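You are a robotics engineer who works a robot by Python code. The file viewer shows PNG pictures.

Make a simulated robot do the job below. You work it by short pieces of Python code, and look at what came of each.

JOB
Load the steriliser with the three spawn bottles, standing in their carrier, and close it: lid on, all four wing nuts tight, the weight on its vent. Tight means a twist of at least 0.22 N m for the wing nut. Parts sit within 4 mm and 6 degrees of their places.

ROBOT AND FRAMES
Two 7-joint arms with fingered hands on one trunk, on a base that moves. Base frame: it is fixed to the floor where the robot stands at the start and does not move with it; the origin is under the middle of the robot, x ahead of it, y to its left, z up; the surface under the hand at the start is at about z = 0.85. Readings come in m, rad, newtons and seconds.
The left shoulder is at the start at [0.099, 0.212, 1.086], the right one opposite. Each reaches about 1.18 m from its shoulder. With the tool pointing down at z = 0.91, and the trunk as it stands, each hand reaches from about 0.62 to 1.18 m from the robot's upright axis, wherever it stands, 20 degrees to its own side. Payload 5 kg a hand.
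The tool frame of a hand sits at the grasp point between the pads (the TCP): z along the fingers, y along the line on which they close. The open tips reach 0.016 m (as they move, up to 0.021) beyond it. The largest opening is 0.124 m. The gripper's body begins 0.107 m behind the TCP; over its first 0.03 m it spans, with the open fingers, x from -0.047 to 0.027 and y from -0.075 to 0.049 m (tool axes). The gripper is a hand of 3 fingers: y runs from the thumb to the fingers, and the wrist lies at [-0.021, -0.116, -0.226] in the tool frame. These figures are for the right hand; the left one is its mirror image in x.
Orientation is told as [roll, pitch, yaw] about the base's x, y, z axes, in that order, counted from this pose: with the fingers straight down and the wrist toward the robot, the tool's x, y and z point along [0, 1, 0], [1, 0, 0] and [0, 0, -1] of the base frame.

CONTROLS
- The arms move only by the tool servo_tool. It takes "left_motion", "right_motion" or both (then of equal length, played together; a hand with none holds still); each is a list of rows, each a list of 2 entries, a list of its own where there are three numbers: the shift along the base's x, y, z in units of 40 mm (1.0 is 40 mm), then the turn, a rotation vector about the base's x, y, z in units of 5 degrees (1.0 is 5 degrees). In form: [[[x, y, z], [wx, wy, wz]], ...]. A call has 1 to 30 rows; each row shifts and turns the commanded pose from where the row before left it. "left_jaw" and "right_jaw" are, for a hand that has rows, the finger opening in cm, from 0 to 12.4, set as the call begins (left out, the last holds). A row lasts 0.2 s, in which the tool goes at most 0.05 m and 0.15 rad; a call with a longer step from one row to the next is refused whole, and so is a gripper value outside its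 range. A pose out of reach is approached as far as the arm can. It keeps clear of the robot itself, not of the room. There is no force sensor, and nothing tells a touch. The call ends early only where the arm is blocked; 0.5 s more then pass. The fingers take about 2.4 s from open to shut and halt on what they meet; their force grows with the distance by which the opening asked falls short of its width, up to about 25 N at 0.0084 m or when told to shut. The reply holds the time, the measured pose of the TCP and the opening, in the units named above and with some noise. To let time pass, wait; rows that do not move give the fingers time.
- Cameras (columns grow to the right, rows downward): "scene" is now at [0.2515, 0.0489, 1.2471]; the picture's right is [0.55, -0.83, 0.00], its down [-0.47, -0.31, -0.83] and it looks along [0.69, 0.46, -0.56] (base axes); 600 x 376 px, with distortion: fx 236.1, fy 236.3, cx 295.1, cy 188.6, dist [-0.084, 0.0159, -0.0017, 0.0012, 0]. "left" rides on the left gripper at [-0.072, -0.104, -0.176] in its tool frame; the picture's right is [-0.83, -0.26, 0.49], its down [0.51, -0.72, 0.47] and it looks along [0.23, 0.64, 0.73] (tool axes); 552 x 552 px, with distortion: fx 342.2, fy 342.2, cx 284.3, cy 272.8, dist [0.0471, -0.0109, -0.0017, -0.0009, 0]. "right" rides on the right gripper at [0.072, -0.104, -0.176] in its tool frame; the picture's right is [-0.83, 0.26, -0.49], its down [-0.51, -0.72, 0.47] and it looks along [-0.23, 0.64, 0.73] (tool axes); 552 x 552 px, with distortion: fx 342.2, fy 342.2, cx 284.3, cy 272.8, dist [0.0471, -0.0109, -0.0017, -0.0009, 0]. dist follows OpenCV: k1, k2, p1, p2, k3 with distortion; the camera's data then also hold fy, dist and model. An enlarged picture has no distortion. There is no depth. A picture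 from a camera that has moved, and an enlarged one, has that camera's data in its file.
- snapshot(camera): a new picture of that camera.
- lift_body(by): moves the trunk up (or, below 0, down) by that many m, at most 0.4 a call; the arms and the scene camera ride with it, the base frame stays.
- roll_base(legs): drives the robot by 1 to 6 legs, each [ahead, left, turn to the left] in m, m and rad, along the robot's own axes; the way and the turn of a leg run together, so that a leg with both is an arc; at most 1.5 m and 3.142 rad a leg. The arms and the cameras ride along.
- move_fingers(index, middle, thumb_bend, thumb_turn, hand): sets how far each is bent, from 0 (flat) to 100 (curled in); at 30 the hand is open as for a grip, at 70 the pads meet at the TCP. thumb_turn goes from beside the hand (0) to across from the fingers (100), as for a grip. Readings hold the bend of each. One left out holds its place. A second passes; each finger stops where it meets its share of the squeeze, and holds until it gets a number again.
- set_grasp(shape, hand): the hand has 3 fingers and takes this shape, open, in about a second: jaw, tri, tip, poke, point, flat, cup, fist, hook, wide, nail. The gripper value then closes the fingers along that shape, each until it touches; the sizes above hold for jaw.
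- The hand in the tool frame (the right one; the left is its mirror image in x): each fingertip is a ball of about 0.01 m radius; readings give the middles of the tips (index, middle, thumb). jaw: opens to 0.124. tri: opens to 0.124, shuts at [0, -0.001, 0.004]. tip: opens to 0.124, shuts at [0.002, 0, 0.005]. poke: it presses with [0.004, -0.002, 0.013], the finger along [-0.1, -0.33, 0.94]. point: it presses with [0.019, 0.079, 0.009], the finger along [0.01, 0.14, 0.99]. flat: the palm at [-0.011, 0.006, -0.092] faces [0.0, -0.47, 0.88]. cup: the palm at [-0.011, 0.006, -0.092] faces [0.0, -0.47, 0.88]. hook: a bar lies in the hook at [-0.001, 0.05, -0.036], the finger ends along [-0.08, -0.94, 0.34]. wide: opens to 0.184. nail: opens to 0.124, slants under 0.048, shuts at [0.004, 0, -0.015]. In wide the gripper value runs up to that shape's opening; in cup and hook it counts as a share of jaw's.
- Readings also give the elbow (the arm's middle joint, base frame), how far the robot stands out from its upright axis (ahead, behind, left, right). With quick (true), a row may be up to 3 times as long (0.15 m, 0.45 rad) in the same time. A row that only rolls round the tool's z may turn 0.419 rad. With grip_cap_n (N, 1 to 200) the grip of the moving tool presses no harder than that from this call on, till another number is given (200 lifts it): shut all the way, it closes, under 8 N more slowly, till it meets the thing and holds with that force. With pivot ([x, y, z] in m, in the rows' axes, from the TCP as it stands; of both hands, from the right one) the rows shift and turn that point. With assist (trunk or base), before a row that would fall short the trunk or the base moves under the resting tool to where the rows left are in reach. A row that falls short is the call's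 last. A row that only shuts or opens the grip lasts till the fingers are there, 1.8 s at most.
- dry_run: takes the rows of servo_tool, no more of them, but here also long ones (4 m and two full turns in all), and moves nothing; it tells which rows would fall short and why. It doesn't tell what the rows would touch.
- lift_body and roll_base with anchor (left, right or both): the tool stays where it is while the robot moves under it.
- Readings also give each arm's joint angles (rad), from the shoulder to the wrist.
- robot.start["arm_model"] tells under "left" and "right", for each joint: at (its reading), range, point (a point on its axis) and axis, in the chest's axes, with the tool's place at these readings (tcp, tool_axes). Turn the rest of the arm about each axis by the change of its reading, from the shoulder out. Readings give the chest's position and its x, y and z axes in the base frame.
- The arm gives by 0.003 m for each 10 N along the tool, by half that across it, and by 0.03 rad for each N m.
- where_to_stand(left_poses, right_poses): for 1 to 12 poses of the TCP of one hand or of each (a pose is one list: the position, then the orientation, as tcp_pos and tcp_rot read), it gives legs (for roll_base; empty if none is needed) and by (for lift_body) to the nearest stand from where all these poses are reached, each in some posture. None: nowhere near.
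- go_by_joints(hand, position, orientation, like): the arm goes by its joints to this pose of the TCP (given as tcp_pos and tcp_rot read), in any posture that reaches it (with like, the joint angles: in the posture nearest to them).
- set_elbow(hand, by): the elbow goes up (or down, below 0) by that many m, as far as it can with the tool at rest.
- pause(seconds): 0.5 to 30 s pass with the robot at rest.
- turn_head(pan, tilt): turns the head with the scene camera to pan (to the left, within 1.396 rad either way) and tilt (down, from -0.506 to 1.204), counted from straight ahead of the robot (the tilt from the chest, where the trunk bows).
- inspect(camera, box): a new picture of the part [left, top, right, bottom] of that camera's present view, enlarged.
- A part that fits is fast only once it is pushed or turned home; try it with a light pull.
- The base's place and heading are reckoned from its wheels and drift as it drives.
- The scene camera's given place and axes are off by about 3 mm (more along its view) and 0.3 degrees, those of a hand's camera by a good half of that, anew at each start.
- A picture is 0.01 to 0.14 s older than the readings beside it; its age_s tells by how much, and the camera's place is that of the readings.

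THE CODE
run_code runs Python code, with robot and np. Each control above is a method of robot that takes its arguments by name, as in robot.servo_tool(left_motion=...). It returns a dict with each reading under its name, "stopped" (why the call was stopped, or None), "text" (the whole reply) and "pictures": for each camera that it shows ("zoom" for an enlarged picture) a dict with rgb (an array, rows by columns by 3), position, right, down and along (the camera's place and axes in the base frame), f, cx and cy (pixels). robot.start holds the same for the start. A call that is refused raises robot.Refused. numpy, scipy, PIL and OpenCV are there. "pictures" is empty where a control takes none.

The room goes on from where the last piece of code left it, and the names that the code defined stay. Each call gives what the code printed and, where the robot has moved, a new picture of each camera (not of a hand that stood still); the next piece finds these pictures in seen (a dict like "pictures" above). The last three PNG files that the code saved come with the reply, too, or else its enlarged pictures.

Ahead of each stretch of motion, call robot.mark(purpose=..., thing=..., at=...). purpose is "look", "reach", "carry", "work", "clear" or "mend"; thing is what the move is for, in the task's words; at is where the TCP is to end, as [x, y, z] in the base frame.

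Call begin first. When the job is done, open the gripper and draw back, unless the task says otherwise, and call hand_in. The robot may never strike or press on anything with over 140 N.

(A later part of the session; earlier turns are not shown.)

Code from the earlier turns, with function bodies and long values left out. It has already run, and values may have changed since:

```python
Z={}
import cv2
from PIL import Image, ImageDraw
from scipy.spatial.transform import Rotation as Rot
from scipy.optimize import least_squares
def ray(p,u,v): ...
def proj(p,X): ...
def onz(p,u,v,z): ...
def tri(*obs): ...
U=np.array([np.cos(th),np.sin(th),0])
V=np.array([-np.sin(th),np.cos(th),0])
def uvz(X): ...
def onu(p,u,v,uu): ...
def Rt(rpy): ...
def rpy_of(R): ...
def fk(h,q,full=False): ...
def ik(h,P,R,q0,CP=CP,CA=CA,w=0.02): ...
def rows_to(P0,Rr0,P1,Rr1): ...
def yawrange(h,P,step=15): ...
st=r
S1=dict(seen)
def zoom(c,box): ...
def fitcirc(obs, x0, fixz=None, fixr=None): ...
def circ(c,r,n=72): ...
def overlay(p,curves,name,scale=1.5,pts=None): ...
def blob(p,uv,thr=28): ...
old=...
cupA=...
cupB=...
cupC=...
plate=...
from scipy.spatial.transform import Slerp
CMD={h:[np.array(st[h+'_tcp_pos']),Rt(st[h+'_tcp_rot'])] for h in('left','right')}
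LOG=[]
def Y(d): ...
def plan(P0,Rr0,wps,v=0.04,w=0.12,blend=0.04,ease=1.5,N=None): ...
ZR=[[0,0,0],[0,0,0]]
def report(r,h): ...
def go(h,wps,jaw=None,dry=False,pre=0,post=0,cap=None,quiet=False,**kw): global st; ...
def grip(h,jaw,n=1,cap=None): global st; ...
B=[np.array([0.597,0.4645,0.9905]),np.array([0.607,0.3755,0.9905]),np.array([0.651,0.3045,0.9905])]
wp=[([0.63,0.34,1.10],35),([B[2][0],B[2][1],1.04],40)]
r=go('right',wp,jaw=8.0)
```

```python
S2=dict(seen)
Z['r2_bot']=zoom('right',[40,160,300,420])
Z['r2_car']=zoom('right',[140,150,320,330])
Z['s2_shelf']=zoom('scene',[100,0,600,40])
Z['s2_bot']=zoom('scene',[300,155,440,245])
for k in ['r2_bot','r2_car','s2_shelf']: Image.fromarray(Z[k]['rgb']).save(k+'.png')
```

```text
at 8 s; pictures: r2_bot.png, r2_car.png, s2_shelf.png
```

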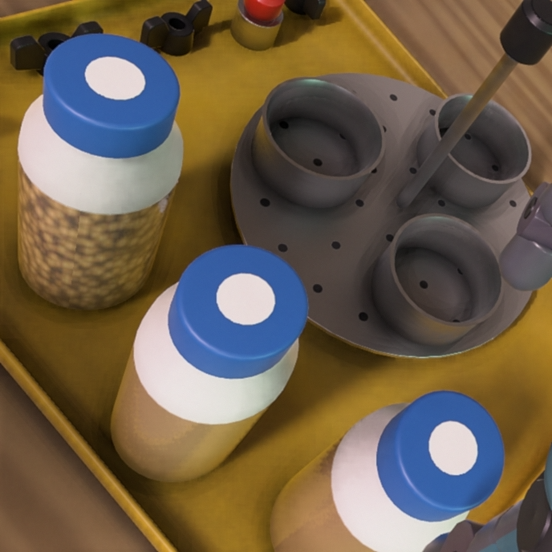

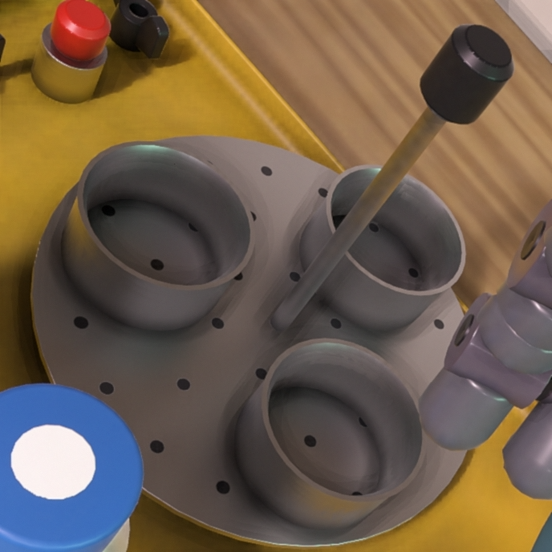

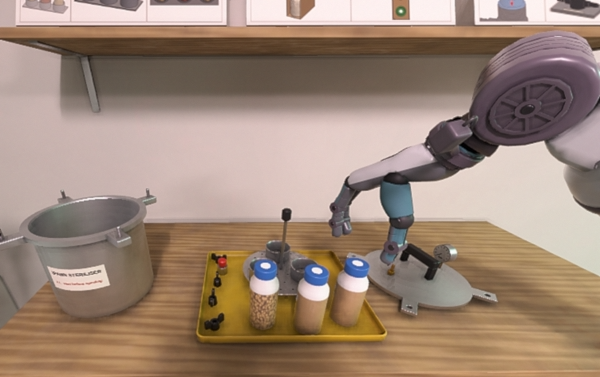

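```python
robot.mark(purpose='look',thing='steriliser instruction card',at=list(CMD['right'][0]))
r=robot.turn_head(pan=0.15,tilt=0.22);st=r
p=robot.snapshot(camera='scene')['pictures']['scene']
c=proj(p,np.array([0.95*U+0.66*V+[0,0,1.52],0.95*U+0.38*V+[0,0,1.37],0.95*U+0.8*V+[0,0,1.37]]));print(c)
z=zoom('scene',[140,0,360,110])
```

```text
[[210.2949  44.8171]
 [317.4396 101.1619]
 [167.6444 106.2003]]
at 9 s; pictures: scene, 068_zoom.png
```

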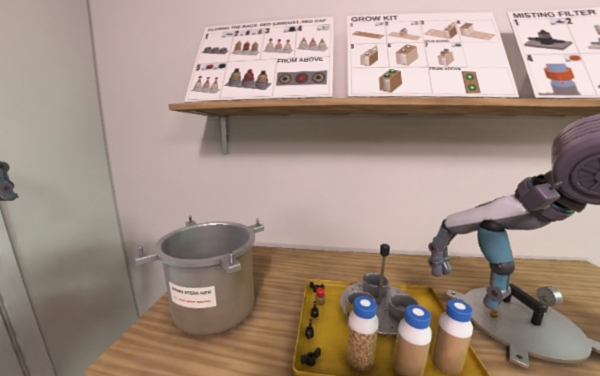

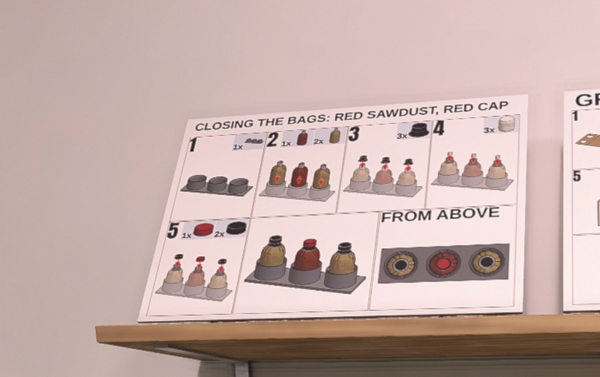

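```python
S3=dict(seen)
OBS=[]  # (cam, epoch, pic, landmark, uv, sigma)
def ob(cam,ep,p,name,uv,s=1.0): OBS.append((cam,ep,p,name,np.array(uv,float),s))
def obb(cam,ep,p,name,uv,s=0.5,thr=28): ob(cam,ep,p,name,blob(p,uv,thr),s)
CAL={c:np.zeros(6) for c in('scene','left','right')}
def fix(p,cam,cal=None,n=None):
    k=CAL[cam] if cal is None else cal
    if n is not None:k=k+n
    M=np.array([p['right'],p['down'],p['along']],float).T
    u_,_,v_=np.linalg.svd(M);M=u_@v_
    q={kk:v for kk,v in p.items()};q['position']=np.array(p['position'])+M@k[:3]
    M=M@Rot.from_rotvec(k[3:]).as_matrix();q['right'],q['down'],q['along']=M.T;return q
def BA(verbose=True):
    global LM,DR
    names=sorted({o[3] for o in OBS});names=[n for n in names if sum(o[3]==n for o in OBS)>1]
    obs=[o for o in OBS if o[3] in names]
    key=lambda o:(o[0],)+tuple(np.round(o[2]['position'],4))+tuple(np.round(o[2]['along'],4))
    keys=sorted({key(o) for o in obs});ki=[keys.index(key(o)) for o in obs];ni=[names.index(o[3]) for o in obs]
    L0=np.array([tri(*[(o[2],*o[4]) for o in obs if o[3]==n])[0] for n in names])
    cams=['scene','left','right'];sg=np.array([[.003,.003,.005]+[.004]*3,[.0017]*3+[.0025]*3,[.0017]*3+[.0025]*3])
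    sn=np.array([.0004]*3+[.0008]*3);sd=np.array([.006,.006,.01]);nk=len(keys)
    def un(x): return x[:18].reshape(3,6)*sg,x[18:21]*sd,x[21:21+6*nk].reshape(nk,6)*sn,L0+x[21+6*nk:].reshape(-1,3)*1e-3
    groups={}
    for j,o in enumerate(obs): groups.setdefault(id(o[2]),[]).append(j)
    def f(x):
        c,d,n,L=un(x);out=np.zeros((len(obs),2));Rz=Rot.from_rotvec([0,0,d[2]]).as_matrix();Lo=L@Rz.T+[d[0],d[1],0]
        for js in groups.values():
            o=obs[js[0]];q=fix(o[2],o[0],c[cams.index(o[0])],n[ki[js[0]]])
            out[js]=(np.atleast_2d(proj(q,(Lo if o[1]==0 else L)[[ni[j] for j in js]]))-[obs[j][4] for j in js])/np.array([obs[j][5] for j in js])[:,None]
        return np.r_[out.ravel(),x[:21+6*nk]]
    s=least_squares(f,np.zeros(21+6*nk+3*len(names)),loss='soft_l1',f_scale=2.5)
    c,d,n,L=un(s.x)
    for i,k in enumerate(cams):CAL[k]=c[i]
    DR=d;LM=dict(zip(names,L));res=s.fun[:2*len(obs)].reshape(-1,2)
    cov=np.linalg.inv(s.jac.T@s.jac);sdv=np.sqrt(np.diag(cov))
    if verbose:
        for i,k in enumerate(cams):print(k,(c[i][:3]*1000).round(1),np.degrees(c[i][3:]).round(2),'sd',(sdv[6*i:6*i+3]*sg[i,:3]*1000).round(1))
        print('drift',d,'rms',np.sqrt(np.mean(res**2)).round(2))
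        for i,nm in enumerate(names):print(nm,L[i],sdv[21+6*nk+3*i:24+6*nk+3*i].round(1))
        for o,e in zip(obs,res):
            if np.abs(e).max()>2.5:print('  big',o[0],o[1],o[3],o[4],e.round(1))
def old2new(X):
    return (np.array(X)-[DR[0],DR[1],0])@Rot.from_rotvec([0,0,DR[2]]).as_matrix()
for n,uv in zip(['b1','b2','b3'],[(209,140),(299,162),(406,163)]): obb('scene',0,Z['s_tray'],n,uv)
for n,uv in zip(['b1','b2'],[(184,276),(454,94)]): obb('left',0,Z['l_bot'],n,uv)
for n,uv in zip(['b1','b2','b3'],[(130,84),(322,103),(473,75)]): obb('scene',1,Z['s1_bot'],n,uv)
obb('right',1,Z['r1_car'],'b3',(453,446))
for n,uv in zip(['b1','b2','b3'],[(114,77),(245,298),(453,447)]): obb('right',1,Z['r2_bot'],n,uv)
ob('scene',0,Z['s_tray'],'knob',(342,37));ob('left',0,Z['l_car'],'knob',(159,62),1.5);ob('scene',1,Z['s1_car'],'knob',(296,26));ob('right',1,Z['r2_car'],'knob',(487,46),1.5)
for n,a,b in [('hFL',(93.5,103),(114.5,94)),('hNL',(118,276.5),(79,423)),('hNR',(481,304),(484,462)),('vent',(162.5,138),(181,214))]:
    ob('scene',0,Z['s_lid'],n,a);ob('right',0,Z['r_lid'],n,b)
ob('scene',1,Z['s1_car'],'hFL',(547,201.5));ob('right',1,Z['r1_car'],'hNL',(474,530));ob('right',1,Z['r1_car'],'vent',(529,364),1.5)
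ob('right',1,S2['right'],'hNL',(308,508.5),0.7);ob('right',1,S2['right'],'hFL',(469,446),0.7)
ob('left',0,Z['l_nuts'],'wtop',(153,102),1.5);ob('right',1,Z['r2_car'],'wtop',(82,17),1.5);ob('scene',1,Z['s1_car'],'wtop',(56,215))
for n,uv in [('sNL',(109,104)),('sFL',(290,53)),('sFR',(452,64)),('sNR',(301,121))]: ob('scene',0,Z['s_pot'],n,uv)
ob('left',0,Z['l_pot'],'sNL',(134,516),2)
for n,uv in [('sFR',(178.5,94)),('sNR',(67,211))]: ob('right',1,S1['right'],n,uv,1)
for n,uv in [('sFL',(388,86.5)),('sNL',(485,159))]: ob('left',1,S1['left'],n,uv,1)
Z['s3_pot']=zoom('scene',[128,205,272,285])
Z['l3_pot']=zoom('left',[370,0,552,190])
BA()
```

```text
scene [-0.9  0.4 -1.2] [ 0.17  0.17 -0.01] sd [1.4 1.6 1.4]
left [-0.5 -0.6 -0.5] [-0.    0.01 -0.14] sd [1.4 1.3 1.3]
right [ 0.9 -0.2  1.7] [0.21 0.   0.02] sd [1.2 1.2 1.2]
drift [-0.0013  0.0064 -0.0028] rms 21.46
b1 [0.5968 0.4631 0.992 ] [1.  1.  1.5]
b2 [0.6076 0.3742 0.992 ] [1.1 1.  1.5]
b3 [0.6511 0.303  0.9925] [1.1 1.1 1.6]
hFL [0.8845 0.2559 0.8706] [2.4 1.4 2.6]
hNL [0.7094 0.1671 0.8674] [1.5 1.3 2.2]
hNR [ 0.7991 -0.0117  0.8685] [2.6 1.9 2.9]
knob [0.7577 0.4459 1.0381] [1.5 1.1 1.6]
sFL [0.6628 0.9685 1.0624] [2.1 2.1 1.9]
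sFR [0.729  0.778  1.0631] [2.4 2.2 2. ]
sNL [0.4735 0.9049 1.0611] [1.4 1.7 1.6]
sNR [0.5371 0.7094 1.0634] [1.4 1.5 1.7]
vent [0.8131 0.1837 0.9026] [1.8 1.4 2.2]
wtop [0.7266 0.5902 0.8956] [1.5 1.4 2.1]
  big right 1 hFL [469. 446.] [-146.3 -127.9]
at 9 s; pictures: 070_zoom.png, 071_zoom.png
```

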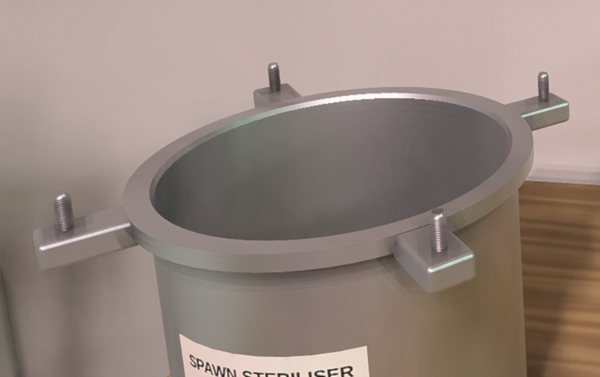

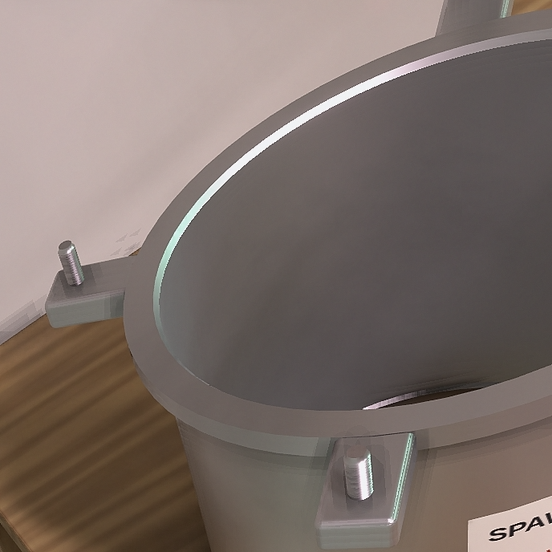

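```python
OBS=[o for o in OBS if not(o[3]=='hFL' and o[0]=='right' and o[1]==1)]
ob('right',1,S2['right'],'hFR',(469,446),0.7);ob('right',0,Z['r_lid'],'hFR',(454,178.5))
for n,uv in [('sNL',(61,196)),('sFL',(273.5,64.5)),('sFR',(543.5,73)),('sNR',(438,211))]: ob('scene',1,Z['s3_pot'],n,uv)
OBS=[o for o in OBS if not(o[0]=='left' and o[1]==1)]
for n,uv in [('sFL',(66,245)),('sNL',(357,451))]: ob('left',1,Z['l3_pot'],n,uv,1.5)
BA()
pr=fix(Z['r2_car'],'right');ps=fix(Z['s1_car'],'scene')
cA=fitcirc([(pr,[(79,185),(140,141),(256,238),(185,289),(110,261),(215,166)])],[0.717,0.484,0.905,0.034],fixz=0.906)
cB=fitcirc([(pr,[(262,400),(330,339),(360,500),(290,470),(400,372),(415,470)]),(ps,[(310,236),(350,207),(395,217),(335,257)])],[0.745,0.39,0.905,0.034])
cC=fitcirc([(pr,[(326,200),(365,165),(466,252),(415,295),(360,270),(430,190)]),(ps,[(217,167),(262,143),(311,169),(262,191)])],[0.813,0.463,0.905,0.034])
print(cA,cB,cC)
pb=fix(Z['r2_bot'],'right')
cv=[]
for k in ['b1','b2','b3']:
    c=LM[k];cv+=[circ(c,0.021),circ(c-[0,0,0.018],0.021),circ(c-[0,0,0.045],0.028),circ([c[0],c[1],0.856],0.028)]
for c in (cA,cB,cC): cv.append(circ(c[0][:3],c[0][3]))
overlay(pb,cv,'o1.png');overlay(fix(Z['s1_bot'],'scene'),cv,'o2.png')
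```

```text
scene [ 1.  -0.4 -1.7] [ 0.04 -0.03  0.09] sd [1.3 1.5 1.2]
left [ 0.3 -0.3 -1.1] [ 0.02  0.   -0.17] sd [1.4 1.3 1.2]
right [ 0.2 -0.8  0.7] [0.09 0.05 0.04] sd [1.1 1.1 1.1]
drift [-0.001   0.0056 -0.0025] rms 0.44
b1 [0.5959 0.4629 0.9926] [1.  1.  1.4]
b2 [0.6066 0.3741 0.9926] [1.  1.  1.5]
b3 [0.6503 0.303  0.9927] [1.1 1.1 1.5]
hFL [0.8855 0.2576 0.8682] [2.1 1.3 2.4]
hFR [0.9773 0.0794 0.8666] [3.5 1.8 3.3]
hNL [0.7076 0.1674 0.8684] [1.4 1.3 2. ]
hNR [ 0.7978 -0.0111  0.8682] [2.4 1.7 2.7]
knob [0.757  0.4458 1.0382] [1.4 1.1 1.6]
sFL [0.6614 0.9671 1.0635] [1.7 1.7 1.7]
sFR [0.7281 0.778  1.0638] [2.2 1.8 1.8]
sNL [0.4719 0.9016 1.0633] [1.2 1.4 1.5]
sNR [0.5366 0.7108 1.0649] [1.4 1.5 1.6]
vent [0.8114 0.1841 0.903 ] [1.7 1.3 2.1]
wtop [0.7263 0.5902 0.8952] [1.4 1.3 2. ]
(array([0.7153, 0.4855, 0.906 , 0.0335]), np.float64(0.76)) (array([0.7436, 0.3898, 0.9066, 0.0331]), np.float64(1.1)) (array([0.8123, 0.4623, 0.9064, 0.0333]), np.float64(0.37))
at 9 s; pictures: o1.png, o2.png
```

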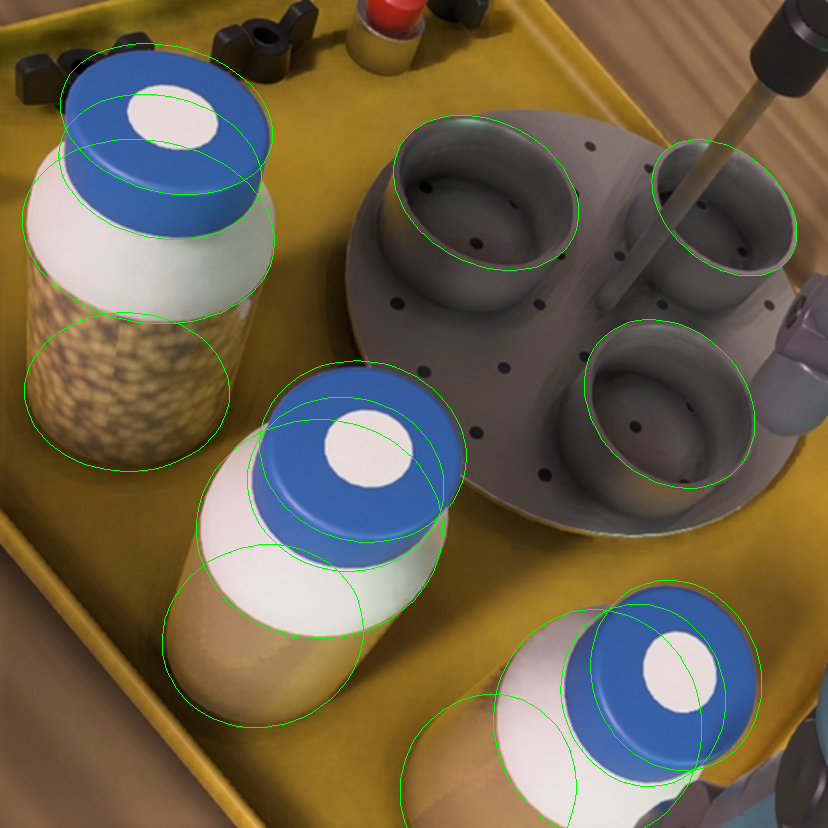

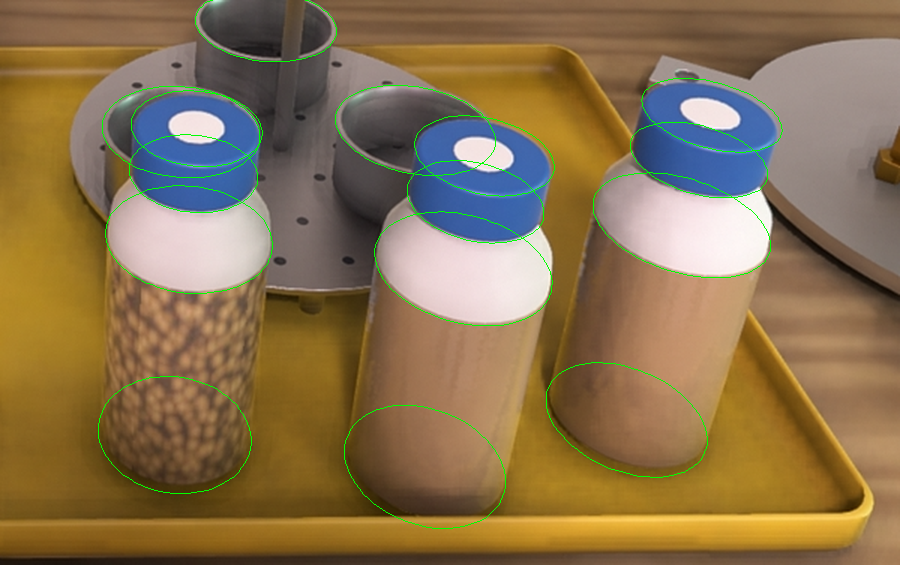

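```python
def tcp_for(c,yaw,off,z):
    R=Y(yaw);p=np.array([c[0],c[1],z])-R@np.array([off[0],off[1],0]);return p
go('right',[(tcp_for(LM['b3'],40,(-0.002,0),0.986),40)],v=0.025)
r=grip('right',0)
```

```text
right t 10.1 stop None pos [0.6508 0.3059 0.9852] rpy [-0.2  0.2 39.9] err mm [ 1.8  1.4 -0.8] deg [-0.29 -0.02 -0.06] w 0.0817
right t 12.7 stop None pos [0.6508 0.3058 0.9849] rpy [-0.2  0.2 39.9] err mm [ 1.8  1.3 -1.1] deg [-0.29 -0.02 -0.06] w 0.0305
   tips [[0.0083, 0.0235, 0.0046], [-0.0164, 0.0227, 0.0046], [0.0, -0.0285, 0.0028]] bend [61.0, 62.0, 58.0, 100.0]
at 13 s; pictures: scene, right
```

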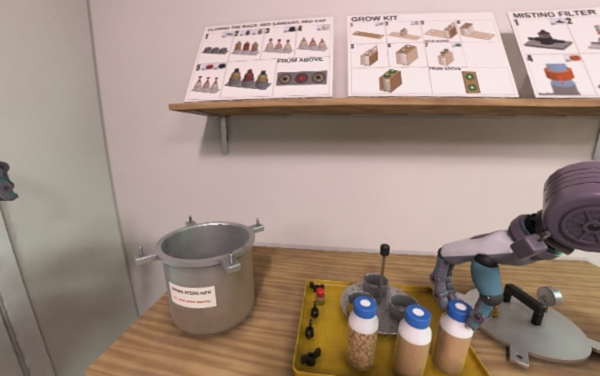

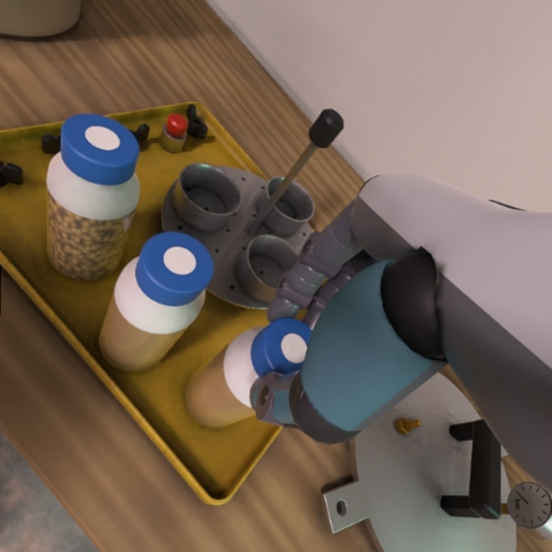

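```python
S4=dict(seen)
Z['r4']=zoom('right',[40,100,360,420])
CUP={'A':cA[0][:3],'B':cB[0][:3],'C':cC[0][:3]}
p0=CMD['right'][0]
tgt=tcp_for(CUP['C'],65,(-0.003,-0.0015),1.046)
wp=[([p0[0]+0.005,p0[1],1.052],40),([0.815,0.355,1.055],58),(tgt,65)]
go('right',wp,dry=True,v=0.035)
robot.mark(purpose='carry',thing='spawn bottle into the carrier',at=[tgt[0],tgt[1],1.005])
r=go('right',wp,v=0.035);print(r['right_fingertips'])
Z['r5']=zoom('right',[140,270,360,490])
Z['s5']=zoom('scene',[330,200,450,320])
```

```text
11 every row is in reach
right fingertips at the last pose, as now bent (base frame): [[0.813, 0.489, 1.041], [0.835, 0.479, 1.042], [0.799, 0.439, 1.043]]
right t 15.4 stop None pos [0.809  0.4669 1.046 ] rpy [ 0.   0.3 64.9] err mm [-1.2  1.9  0. ] deg [-0.26  0.12 -0.14] w 0.0299
[[0.0083, 0.0235, 0.0046], [-0.0152, 0.0217, 0.0045], [0.0, -0.0285, 0.0028]]
at 15 s; pictures: scene, right, 075_zoom.png, 078_zoom.png, 079_zoom.png
```

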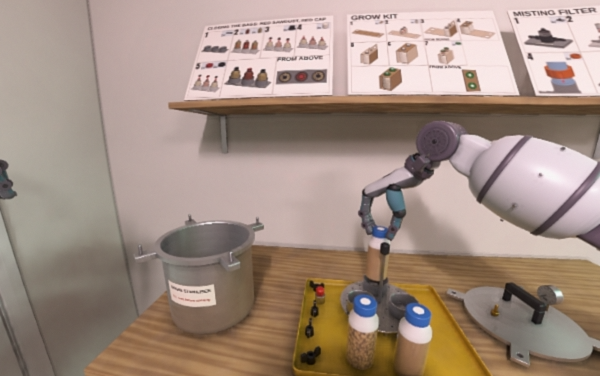

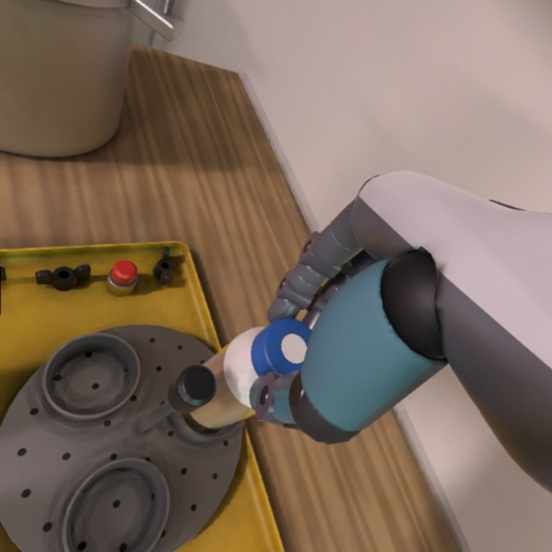

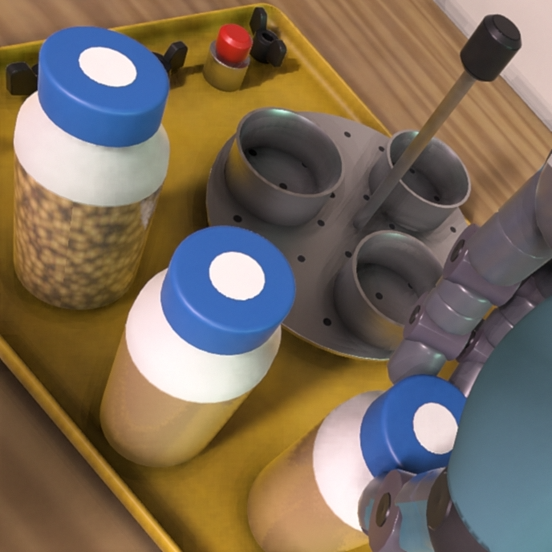

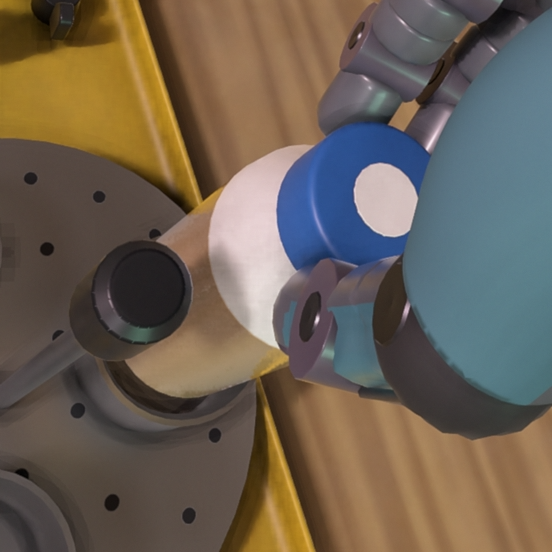

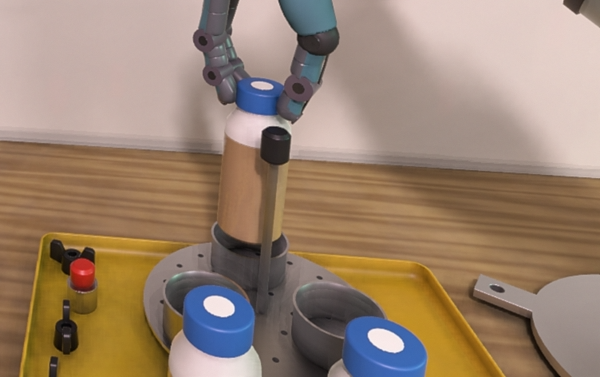

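```python
for n,uv in zip(['b1','b2'],[(107,66),(236,276)]): obb('right',1,Z['r4'],n,uv)
ob('right',1,Z['r5'],'knob',(146,287),1.5);ob('right',1,Z['r4'],'knob',(502,30),1.5)
ob('right',1,seen['right'],'wtop',(124,269),0.7);ob('right',1,Z['r4'],'wtop',(235,35),1.0)
ob('scene',1,Z['s5'],'hFL',(497,288));ob('scene',1,Z['s5'],'knob',(276,131));obb('scene',1,Z['s5'],'b1',(218,305));obb('scene',1,Z['s5'],'b2',(386,340))
BA()
pr=fix(Z['r5'],'right');ps=fix(Z['s5'],'scene')
top,e=tri((pr,387,200),(ps,261,86));print('cap top',top,e,'cup',CUP['C'])
cv=[circ(top,0.0205),circ(top-[0,0,0.045],0.028),circ(top-[0,0,0.134],0.028),circ(CUP['C'],0.0333)]
overlay(pr,cv,'o1.png');overlay(ps,cv,'o2.png',2)
```

```text
scene [ 0.8 -0.7 -1.4] [ 0.   -0.03  0.1 ] sd [1.2 1.4 1. ]
left [-0.5 -0.1 -0.6] [ 0.01 -0.03 -0.17] sd [1.3 1.2 1.1]
right [-0.2 -0.9  0.9] [0.14 0.09 0.08] sd [1.  1.1 1.1]
drift [-0.0008  0.006  -0.0022] rms 0.51
b1 [0.5966 0.4634 0.9919] [0.8 0.8 1.4]
b2 [0.6073 0.3745 0.9919] [0.9 0.9 1.4]
b3 [0.651  0.3032 0.992 ] [0.9 1.  1.4]
hFL [0.8875 0.2579 0.8667] [1.8 1.2 2.2]
hFR [0.9788 0.0789 0.8658] [3.5 1.7 3.2]
hNL [0.7085 0.1674 0.8674] [1.3 1.1 1.9]
hNR [ 0.7988 -0.0116  0.8671] [2.4 1.5 2.6]
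knob [0.7585 0.4464 1.0371] [1.  0.8 1.4]
sFL [0.6624 0.9684 1.063 ] [1.5 1.5 1.6]
sFR [0.7293 0.7791 1.0632] [2.1 1.7 1.8]
sNL [0.4724 0.9027 1.0629] [1.  1.2 1.4]
sNR [0.5372 0.7116 1.0645] [1.3 1.4 1.5]
vent [0.8126 0.184  0.9021] [1.6 1.2 2. ]
wtop [0.7278 0.5913 0.8937] [1.  0.9 1.8]
cap top [0.8136 0.4636 1.0508] [0.1 0.1] cup [0.8123 0.4623 0.9064]
at 15 s; pictures: o1.png, o2.png
```

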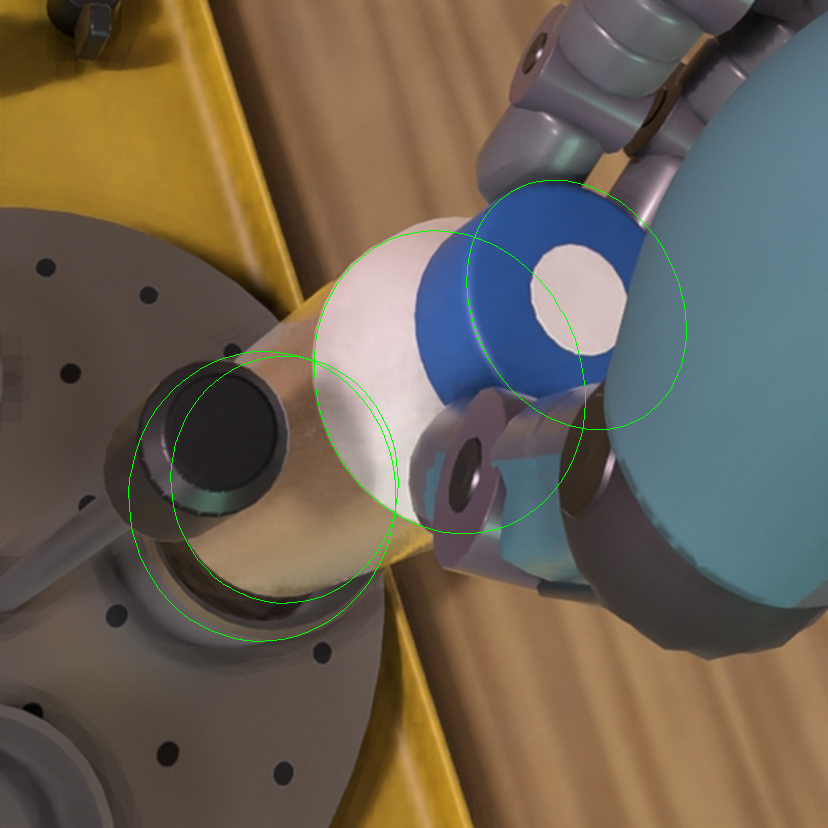

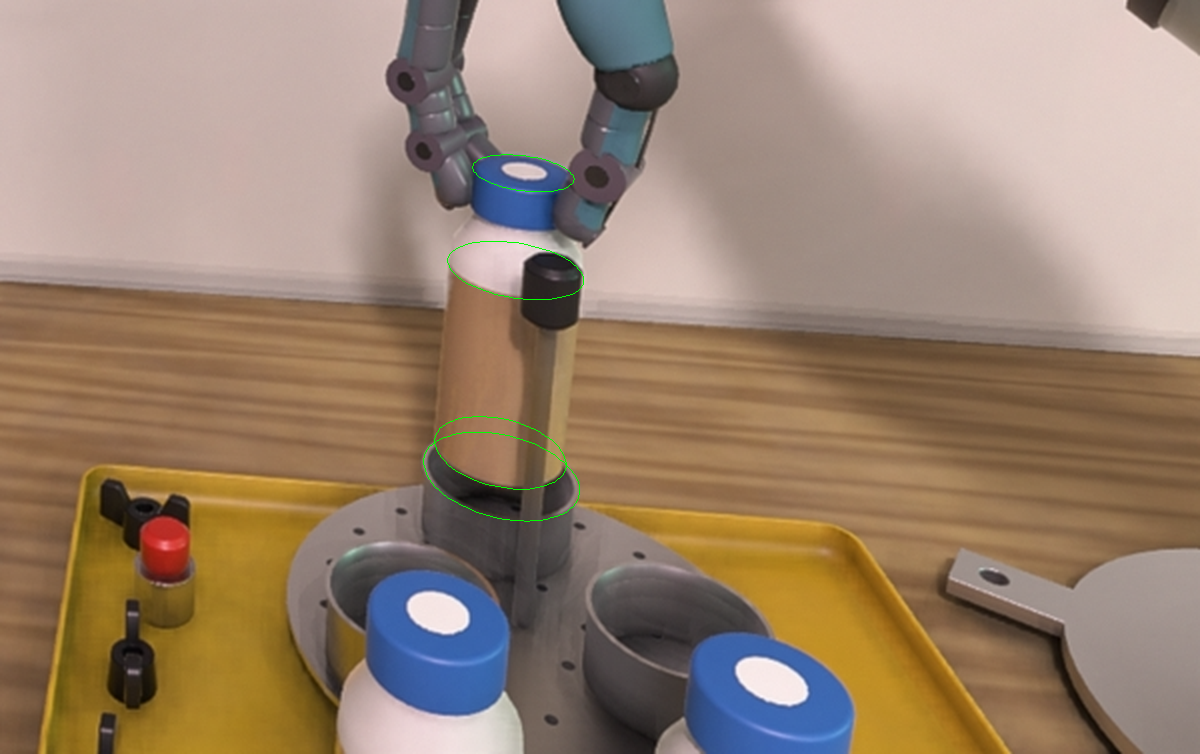

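```python
p2=fix(Z['r2_car'],'right');p1=fix(Z['s1_car'],'scene')
CUP={'A':fitcirc([(p2,[(79,185),(140,141),(256,238),(185,289),(110,261),(215,166)])],[0.717,0.484,0.905,0.034],fixz=0.9053)[0][:3],
'B':fitcirc([(p2,[(262,400),(330,339),(360,500),(290,470),(400,372),(415,470)]),(p1,[(310,236),(350,207),(395,217),(335,257)])],[0.745,0.39,0.905,0.034])[0][:3],
'C':fitcirc([(p2,[(326,200),(365,165),(466,252),(415,295),(360,270),(430,190)]),(p1,[(217,167),(262,143),(311,169),(262,191)])],[0.813,0.463,0.905,0.034])[0][:3]}
print(CUP)
# plate height from matched holes
h2=[(80,322),(106,388),(183,384),(156,446),(222,487),(217,323),(260,373),(266,171),(335,323),(439,324)]
h1=[(288,298),(273,325),(319,326),(300,269),(205,195),(181,207),(311,194),(333,205)]
for z in np.arange(0.868,0.882,0.002):
    A=np.array([onz(p2,*u,z) for u in h2]);Bq=np.array([onz(p1,*u,z) for u in h1])
    print(round(z,3),np.sort(np.linalg.norm(A[None]-Bq[:,None],axis=2).min(1))[:5]*1000)
```

```text
{'A': array([0.716 , 0.4865, 0.9053]), 'B': array([0.744 , 0.3904, 0.9063]), 'C': array([0.8128, 0.463 , 0.9061])}
0.868 [5.0175 6.1019 6.9512 6.9772 7.1884]
0.87 [3.4744 4.4829 5.2926 5.3372 5.5697]
0.872 [1.9478 2.8899 3.634  3.6975 3.953 ]
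0.874 [0.5856 1.4135 1.9756 2.0588 2.3424]
0.876 [0.3198 0.4329 0.7774 1.0178 1.3108]
0.878 [0.9891 1.2319 1.3431 1.6672 2.3378]
0.88 [2.0019 2.5708 2.8687 3.0013 3.9098]
0.882 [3.2445 4.1828 4.508  4.6599 5.5226]
at 15 s; pictures: none, as the robot has not moved
```

```python
p0=CMD['right'][0].copy()
go('right',[([p0[0]-0.0005,p0[1]-0.0005,1.004],65)],v=0.015)
print(st['right_fingertips'])
Z['r6']=zoom('right',[140,270,360,490])
robot.mark(purpose='clear',thing='spawn bottle',at=[p0[0],p0[1],1.07])
grip('right',6.4)
robot.mark(purpose='reach',thing='spawn bottle (middle one)',at=[0.607,0.3745,0.986])
t=tcp_for(LM['b2'],10,(-0.003,-0.001),1.03)
go('right',[([p0[0],p0[1]-0.003,1.078],65),([0.70,0.39,1.08],30),([t[0],t[1],1.07],10),(t,10)],jaw=7.2,blend=0.025)
Z['s6']=zoom('scene',[330,230,450,350])
```

```text
right t 16.8 stop None pos [0.8103 0.4641 1.006 ] rpy [ 0.   0.2 64.9] err mm [ 0.6 -0.4  2. ] deg [-0.16  0.07 -0.14] w 0.0296
[[0.0083, 0.0235, 0.0046], [-0.0162, 0.0226, 0.005], [0.0, -0.0285, 0.0028]]
right t 18.4 stop None pos [0.8114 0.4645 1.0037] rpy [ 0.   0.2 64.7] err mm [ 1.7  0.  -0.3] deg [-0.16  0.07 -0.26] w 0.063
   tips [[0.008, 0.0418, 0.0048], [-0.0157, 0.042, 0.0053], [-0.001, -0.0441, 0.0033]] bend [50.0, 49.0, 51.0, 100.0]
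right t 21.5 stop None pos [0.6102 0.3781 1.0306] rpy [ 0.1 -0.1 10. ] err mm [2.4 0.5 0.6] deg [ 0.13 -0.09  0.03] w 0.0706
at 22 s; pictures: scene, right, 082_zoom.png, 085_zoom.png
```

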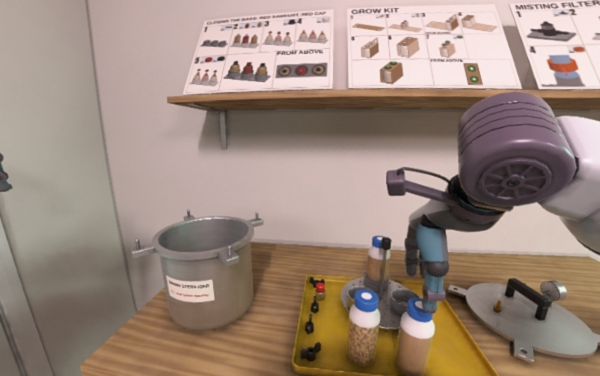

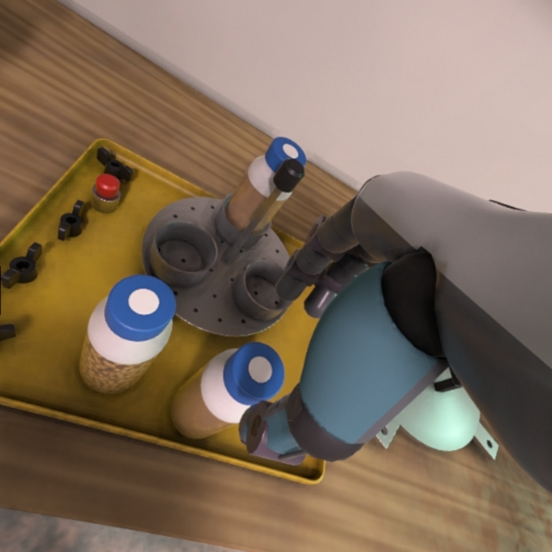

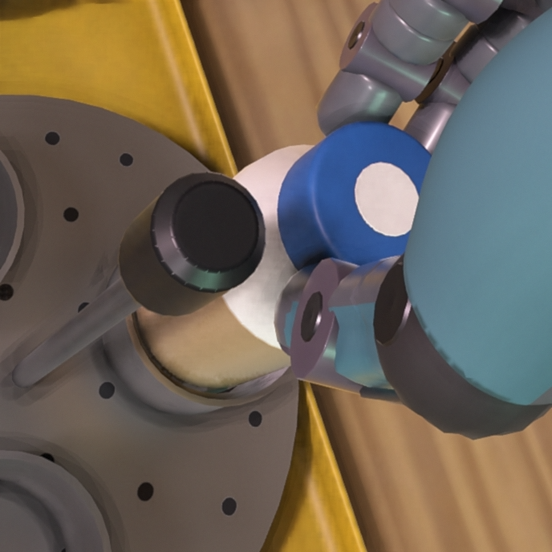

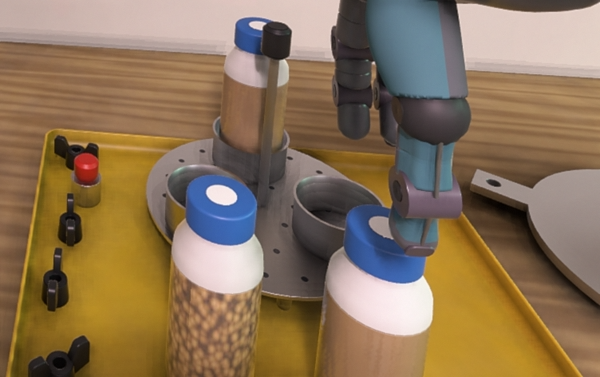

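```python
Z['r7']=zoom('right',[80,130,360,410])
k=552/280
def zp(zm,p,uv): # pixel of full picture -> pixel in zoom
    o,d=ray(p,*uv);return proj(zm,o+d)
obb('right',1,Z['r7'],'b1',zp(Z['r7'],seen['right'],(143,302)));obb('right',1,Z['r7'],'b2',zp(Z['r7'],seen['right'],(260,369)))
print(onz(fix(Z['r7'],'right'),*OBS[-1][4],0.992),onz(fix(Z['r7'],'right'),*OBS[-2][4],0.992))
def err(h): return np.array(st[h+'_tcp_pos'])-CMD[h][0]
e=err('right')*[0.7,0.7,0]
go('right',[(tcp_for(LM['b2'],10,(-0.003,-0.001),0.986)-e,10)],v=0.025)
grip('right',0)
p0=CMD['right'][0].copy()
tgt=tcp_for(CUP['B'],0,(-0.003,-0.0015),1.046)
robot.mark(purpose='carry',thing='spawn bottle into the carrier',at=[tgt[0],tgt[1],1.005])
r=go('right',[([p0[0]+0.003,p0[1],1.055],10),([tgt[0]-0.01,tgt[1]-0.003,1.055],0),(tgt,0)],v=0.035,blend=0.03);print(r['right_fingertips'])
def check_bottle(cup):
    zr=zoom('right',[140,270,360,490]);ps_=robot.snapshot(camera='scene')['pictures']['scene']
    c=proj(ps_,CUP[cup]+[0,0,0.06]);zs=zoom('scene',[c[0]-55,c[1]-50,c[0]+55,c[1]+50])
    pr=fix(zr,'right');ps=fix(zs,'scene')
    P=np.array(st['right_tcp_pos']);top=onz(pr,*blob(pr,(387,200)),P[2]+0.005);print('cap',top,'cup',CUP[cup],'d mm',(top-CUP[cup])[:2]*1000)
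    cv=[circ(top,0.0205),circ(top-[0,0,0.045],0.028),circ(top-[0,0,0.134],0.028),circ(CUP[cup],0.0333)]
    overlay(pr,cv,'o1.png',1.3);overlay(ps,cv,'o2.png',1.5);return top
top=check_bottle('B')
```

```text
[0.6082 0.3762 0.992 ] [0.5973 0.4654 0.992 ]
right t 22.7 stop None pos [0.6067 0.3776 0.9856] rpy [ 0.1 -0.1 10. ] err mm [ 0.6  0.4 -0.4] deg [ 0.13 -0.09  0.03] w 0.0706
right t 25.1 stop None pos [0.6069 0.3777 0.9858] rpy [ 0.1 -0.1 10. ] err mm [ 0.8  0.5 -0.2] deg [ 0.13 -0.09  0.03] w 0.0301
   tips [[0.009, 0.0216, 0.0048], [-0.0162, 0.0242, 0.0048], [-0.0005, -0.0291, 0.0029]] bend [61.0, 61.0, 58.0, 100.0]
right t 27.2 stop None pos [0.7448 0.3926 1.0462] rpy [-0.3  0.   0.2] err mm [-0.7 -0.8  0.2] deg [-0.34 -0.    0.17] w 0.0287
[[0.0086, 0.0222, 0.0057], [-0.0162, 0.0242, 0.0048], [-0.0005, -0.0291, 0.0029]]
cap [0.7452 0.3913 1.0512] cup [0.744  0.3904 0.9063] d mm [1.2098 0.8624]
at 27 s; pictures: scene, right, o1.png, o2.png
```

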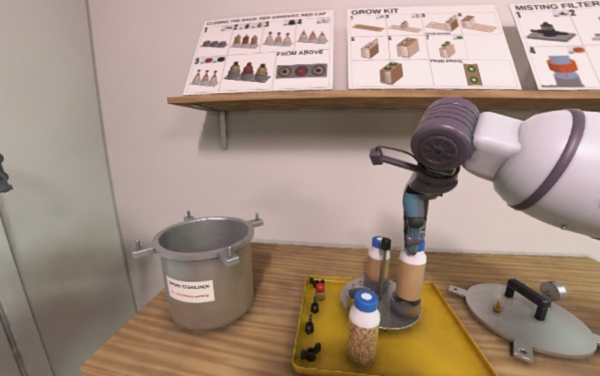

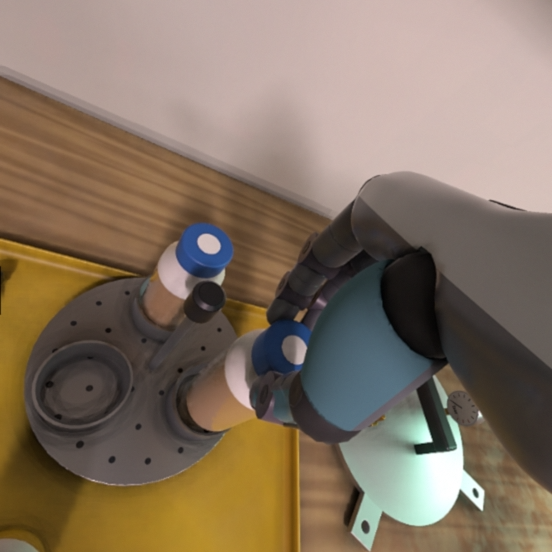

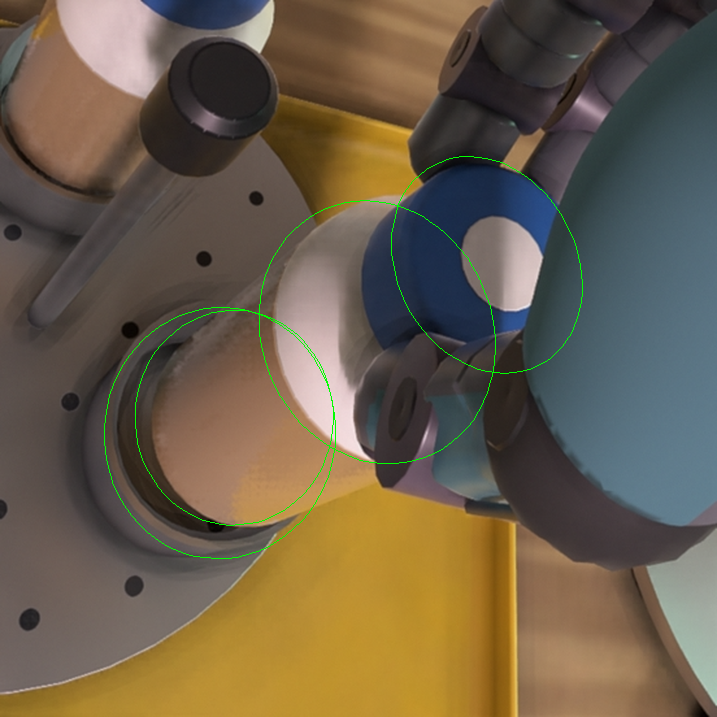

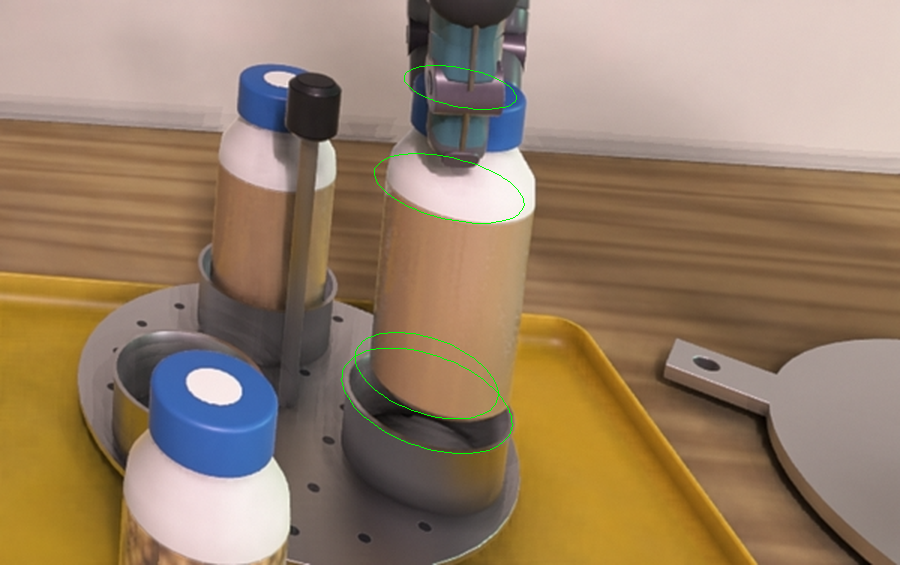

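```python
def two_views(cup):
    zr=zoom('right',[140,270,360,490]);ps_=robot.snapshot(camera='scene')['pictures']['scene']
    c=proj(ps_,CUP[cup]+[0,0,0.06]);zs=zoom('scene',[c[0]-55,c[1]-50,c[0]+55,c[1]+50])
    return fix(zr,'right'),fix(zs,'scene')
pr,ps=two_views('B')
f=fitcirc([(pr,np.array([(153,420),(165,465),(200,510),(245,527),(160,380)])/1.3),(ps,np.array([(372,355),(385,385),(420,408),(470,419),(505,412)])/1.5)],[0.745,0.386,0.917,0.027]);print(f,(f[0][:2]-CUP['B'][:2])*1000)
print('cap',onz(pr,507/1.3,264/1.3,1.0512))
c2=fitcirc([(pr,np.array([(105,432),(130,505),(215,558),(160,325)])/1.3),(ps,np.array([(343,385),(400,435),(470,452),(513,425)])/1.5)],[0.745,0.39,0.906,0.0333],fixr=0.0333);print(c2)
```

```text
(array([0.7469, 0.386 , 0.9175, 0.0283]), np.float64(1.15)) [ 2.9104 -4.4202]
cap [0.7462 0.3878 1.0512]
(array([0.7445, 0.3902, 0.9071, 0.0333]), np.float64(0.81))
at 27 s; pictures: 095_zoom.png, 097_zoom.png
```

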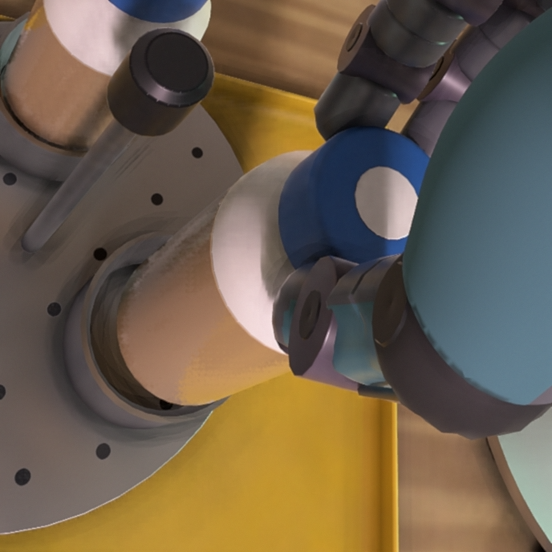

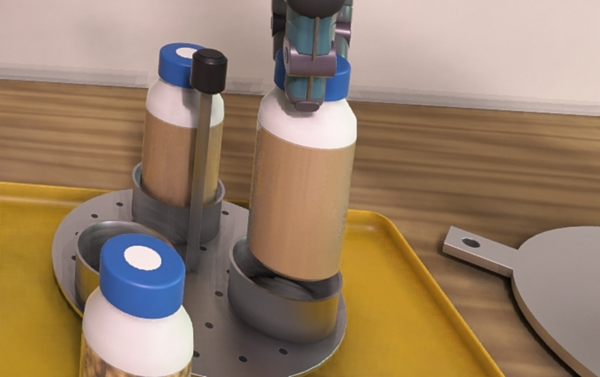

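```python
p0=CMD['right'][0].copy()+[-0.0026,0.0038,0]
go('right',[([p0[0],p0[1],1.043],0),([p0[0],p0[1],1.005],0)],v=0.010,blend=0.003)
print(st['right_fingertips'])
if abs(err('right')[2])<0.004:
    robot.mark(purpose='clear',thing='spawn bottle',at=[p0[0],p0[1],1.07])
    grip('right',6.4)
    robot.mark(purpose='reach',thing='spawn bottle (left one)',at=[0.597,0.464,0.986])
    t=tcp_for(LM['b1'],30,(-0.003,-0.001),1.03)
    go('right',[([p0[0],p0[1],1.075],0),([t[0]+0.01,t[1]-0.01,1.075],27),(t,30)],jaw=7.2,blend=0.03)
    Z['r8']=zoom('right',[60,100,360,400])
```

```text
right t 28.8 stop None pos [0.743  0.3976 1.0077] rpy [-0.3 -0.3  0.3] err mm [0.1 0.4 2.7] deg [-0.29 -0.34  0.34] w 0.0291
[[0.0086, 0.0222, 0.0057], [-0.016, 0.0242, 0.0041], [-0.0005, -0.0291, 0.0029]]
right t 30.5 stop None pos [0.7433 0.3989 1.0048] rpy [-0.2 -0.1  0.2] err mm [ 0.4  1.7 -0.2] deg [-0.23 -0.06  0.17] w 0.0632
   tips [[0.0082, 0.0413, 0.0048], [-0.0159, 0.0412, 0.0045], [0.0005, -0.043, 0.0043]] bend [49.0, 50.0, 50.0, 100.0]
right t 32.8 stop None pos [0.5959 0.4646 1.0326] rpy [-0.3 -0.1 29.8] err mm [-0.1 -1.9  2.6] deg [-0.22 -0.19 -0.21] w 0.0712
at 33 s; pictures: scene, right, 101_zoom.png
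```

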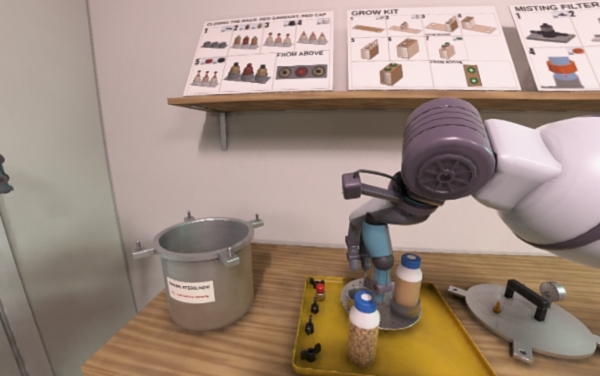

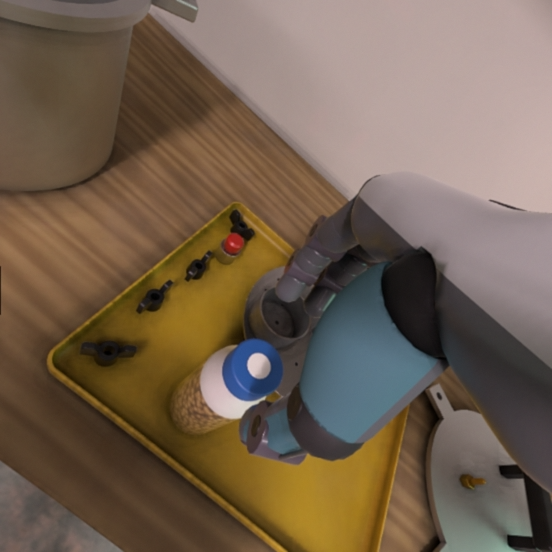

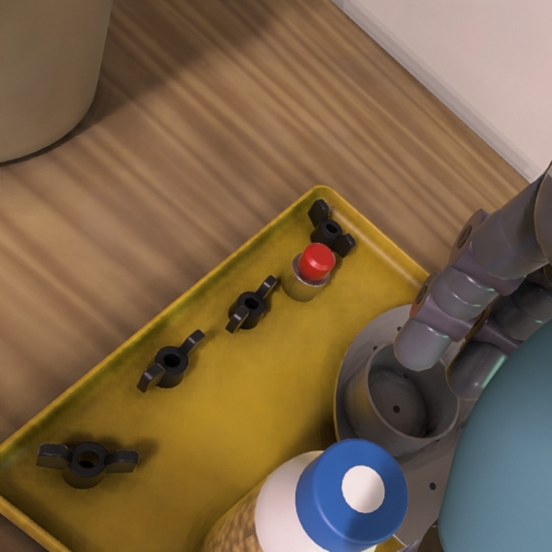

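```python
Z['r8a']=zoom('right',[70,270,180,380]);Z['r8b']=zoom('right',[170,195,270,295])
print(onz(fix(Z['r8'],'right'),*blob(Z['r8'],(362,488)),0.992))
e=err('right')*[0.7,0.7,0]
go('right',[(tcp_for(LM['b1']+[0.0005,0.001,0],30,(-0.003,-0.001),0.986)-e,30)],v=0.025)
grip('right',0)
p0=CMD['right'][0].copy()
tgt=tcp_for(CUP['A'],40,(-0.0035,-0.0005),1.046)
robot.mark(purpose='carry',thing='spawn bottle into the carrier',at=[tgt[0],tgt[1],1.005])
r=go('right',[([p0[0]+0.003,p0[1],1.055],30),([tgt[0]-0.01,tgt[1],1.055],40),(tgt,40)],v=0.035,blend=0.03);print(r['right_fingertips'])
pr,ps=two_views('A')
top=onz(pr,388,201,st['right_tcp_pos'][2]+0.005);print(top,(top-CUP['A'])*1000)
cv=[circ(top,0.0205),circ(top-[0,0,0.045],0.028),circ(top-[0,0,0.134],0.028),circ(CUP['A'],0.0333)]
overlay(pr,cv,'o1.png',1.3);overlay(ps,cv,'o2.png',1.5)
```

```text
[0.5957 0.4671 0.992 ]
right t 34.1 stop None pos [0.5969 0.4666 0.9869] rpy [-0.2  0.1 29.8] err mm [ 0.4 -2.3  0.9] deg [-0.18 -0.04 -0.21] w 0.0712
right t 36.7 stop None pos [0.5968 0.4665 0.9868] rpy [-0.2 -0.1 29.8] err mm [ 0.3 -2.4  0.8] deg [-0.12 -0.14 -0.21] w 0.0286
   tips [[0.0082, 0.0226, 0.0053], [-0.0152, 0.0233, 0.0058], [0.0005, -0.0289, 0.0036]] bend [61.0, 62.0, 59.0, 100.0]
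right t 38.6 stop None pos [0.7175 0.4893 1.0484] rpy [-0.3  0.1 39.9] err mm [ 3.4 -0.2  2.4] deg [-0.29 -0.1  -0.12] w 0.0282
[[0.008, 0.0229, 0.0048], [-0.0152, 0.0233, 0.0058], [0.0005, -0.0289, 0.0036]]
[0.72   0.487  1.0534] [  4.0215   0.4525 148.1   ]
at 39 s; pictures: scene, right, o1.png, o2.png
```

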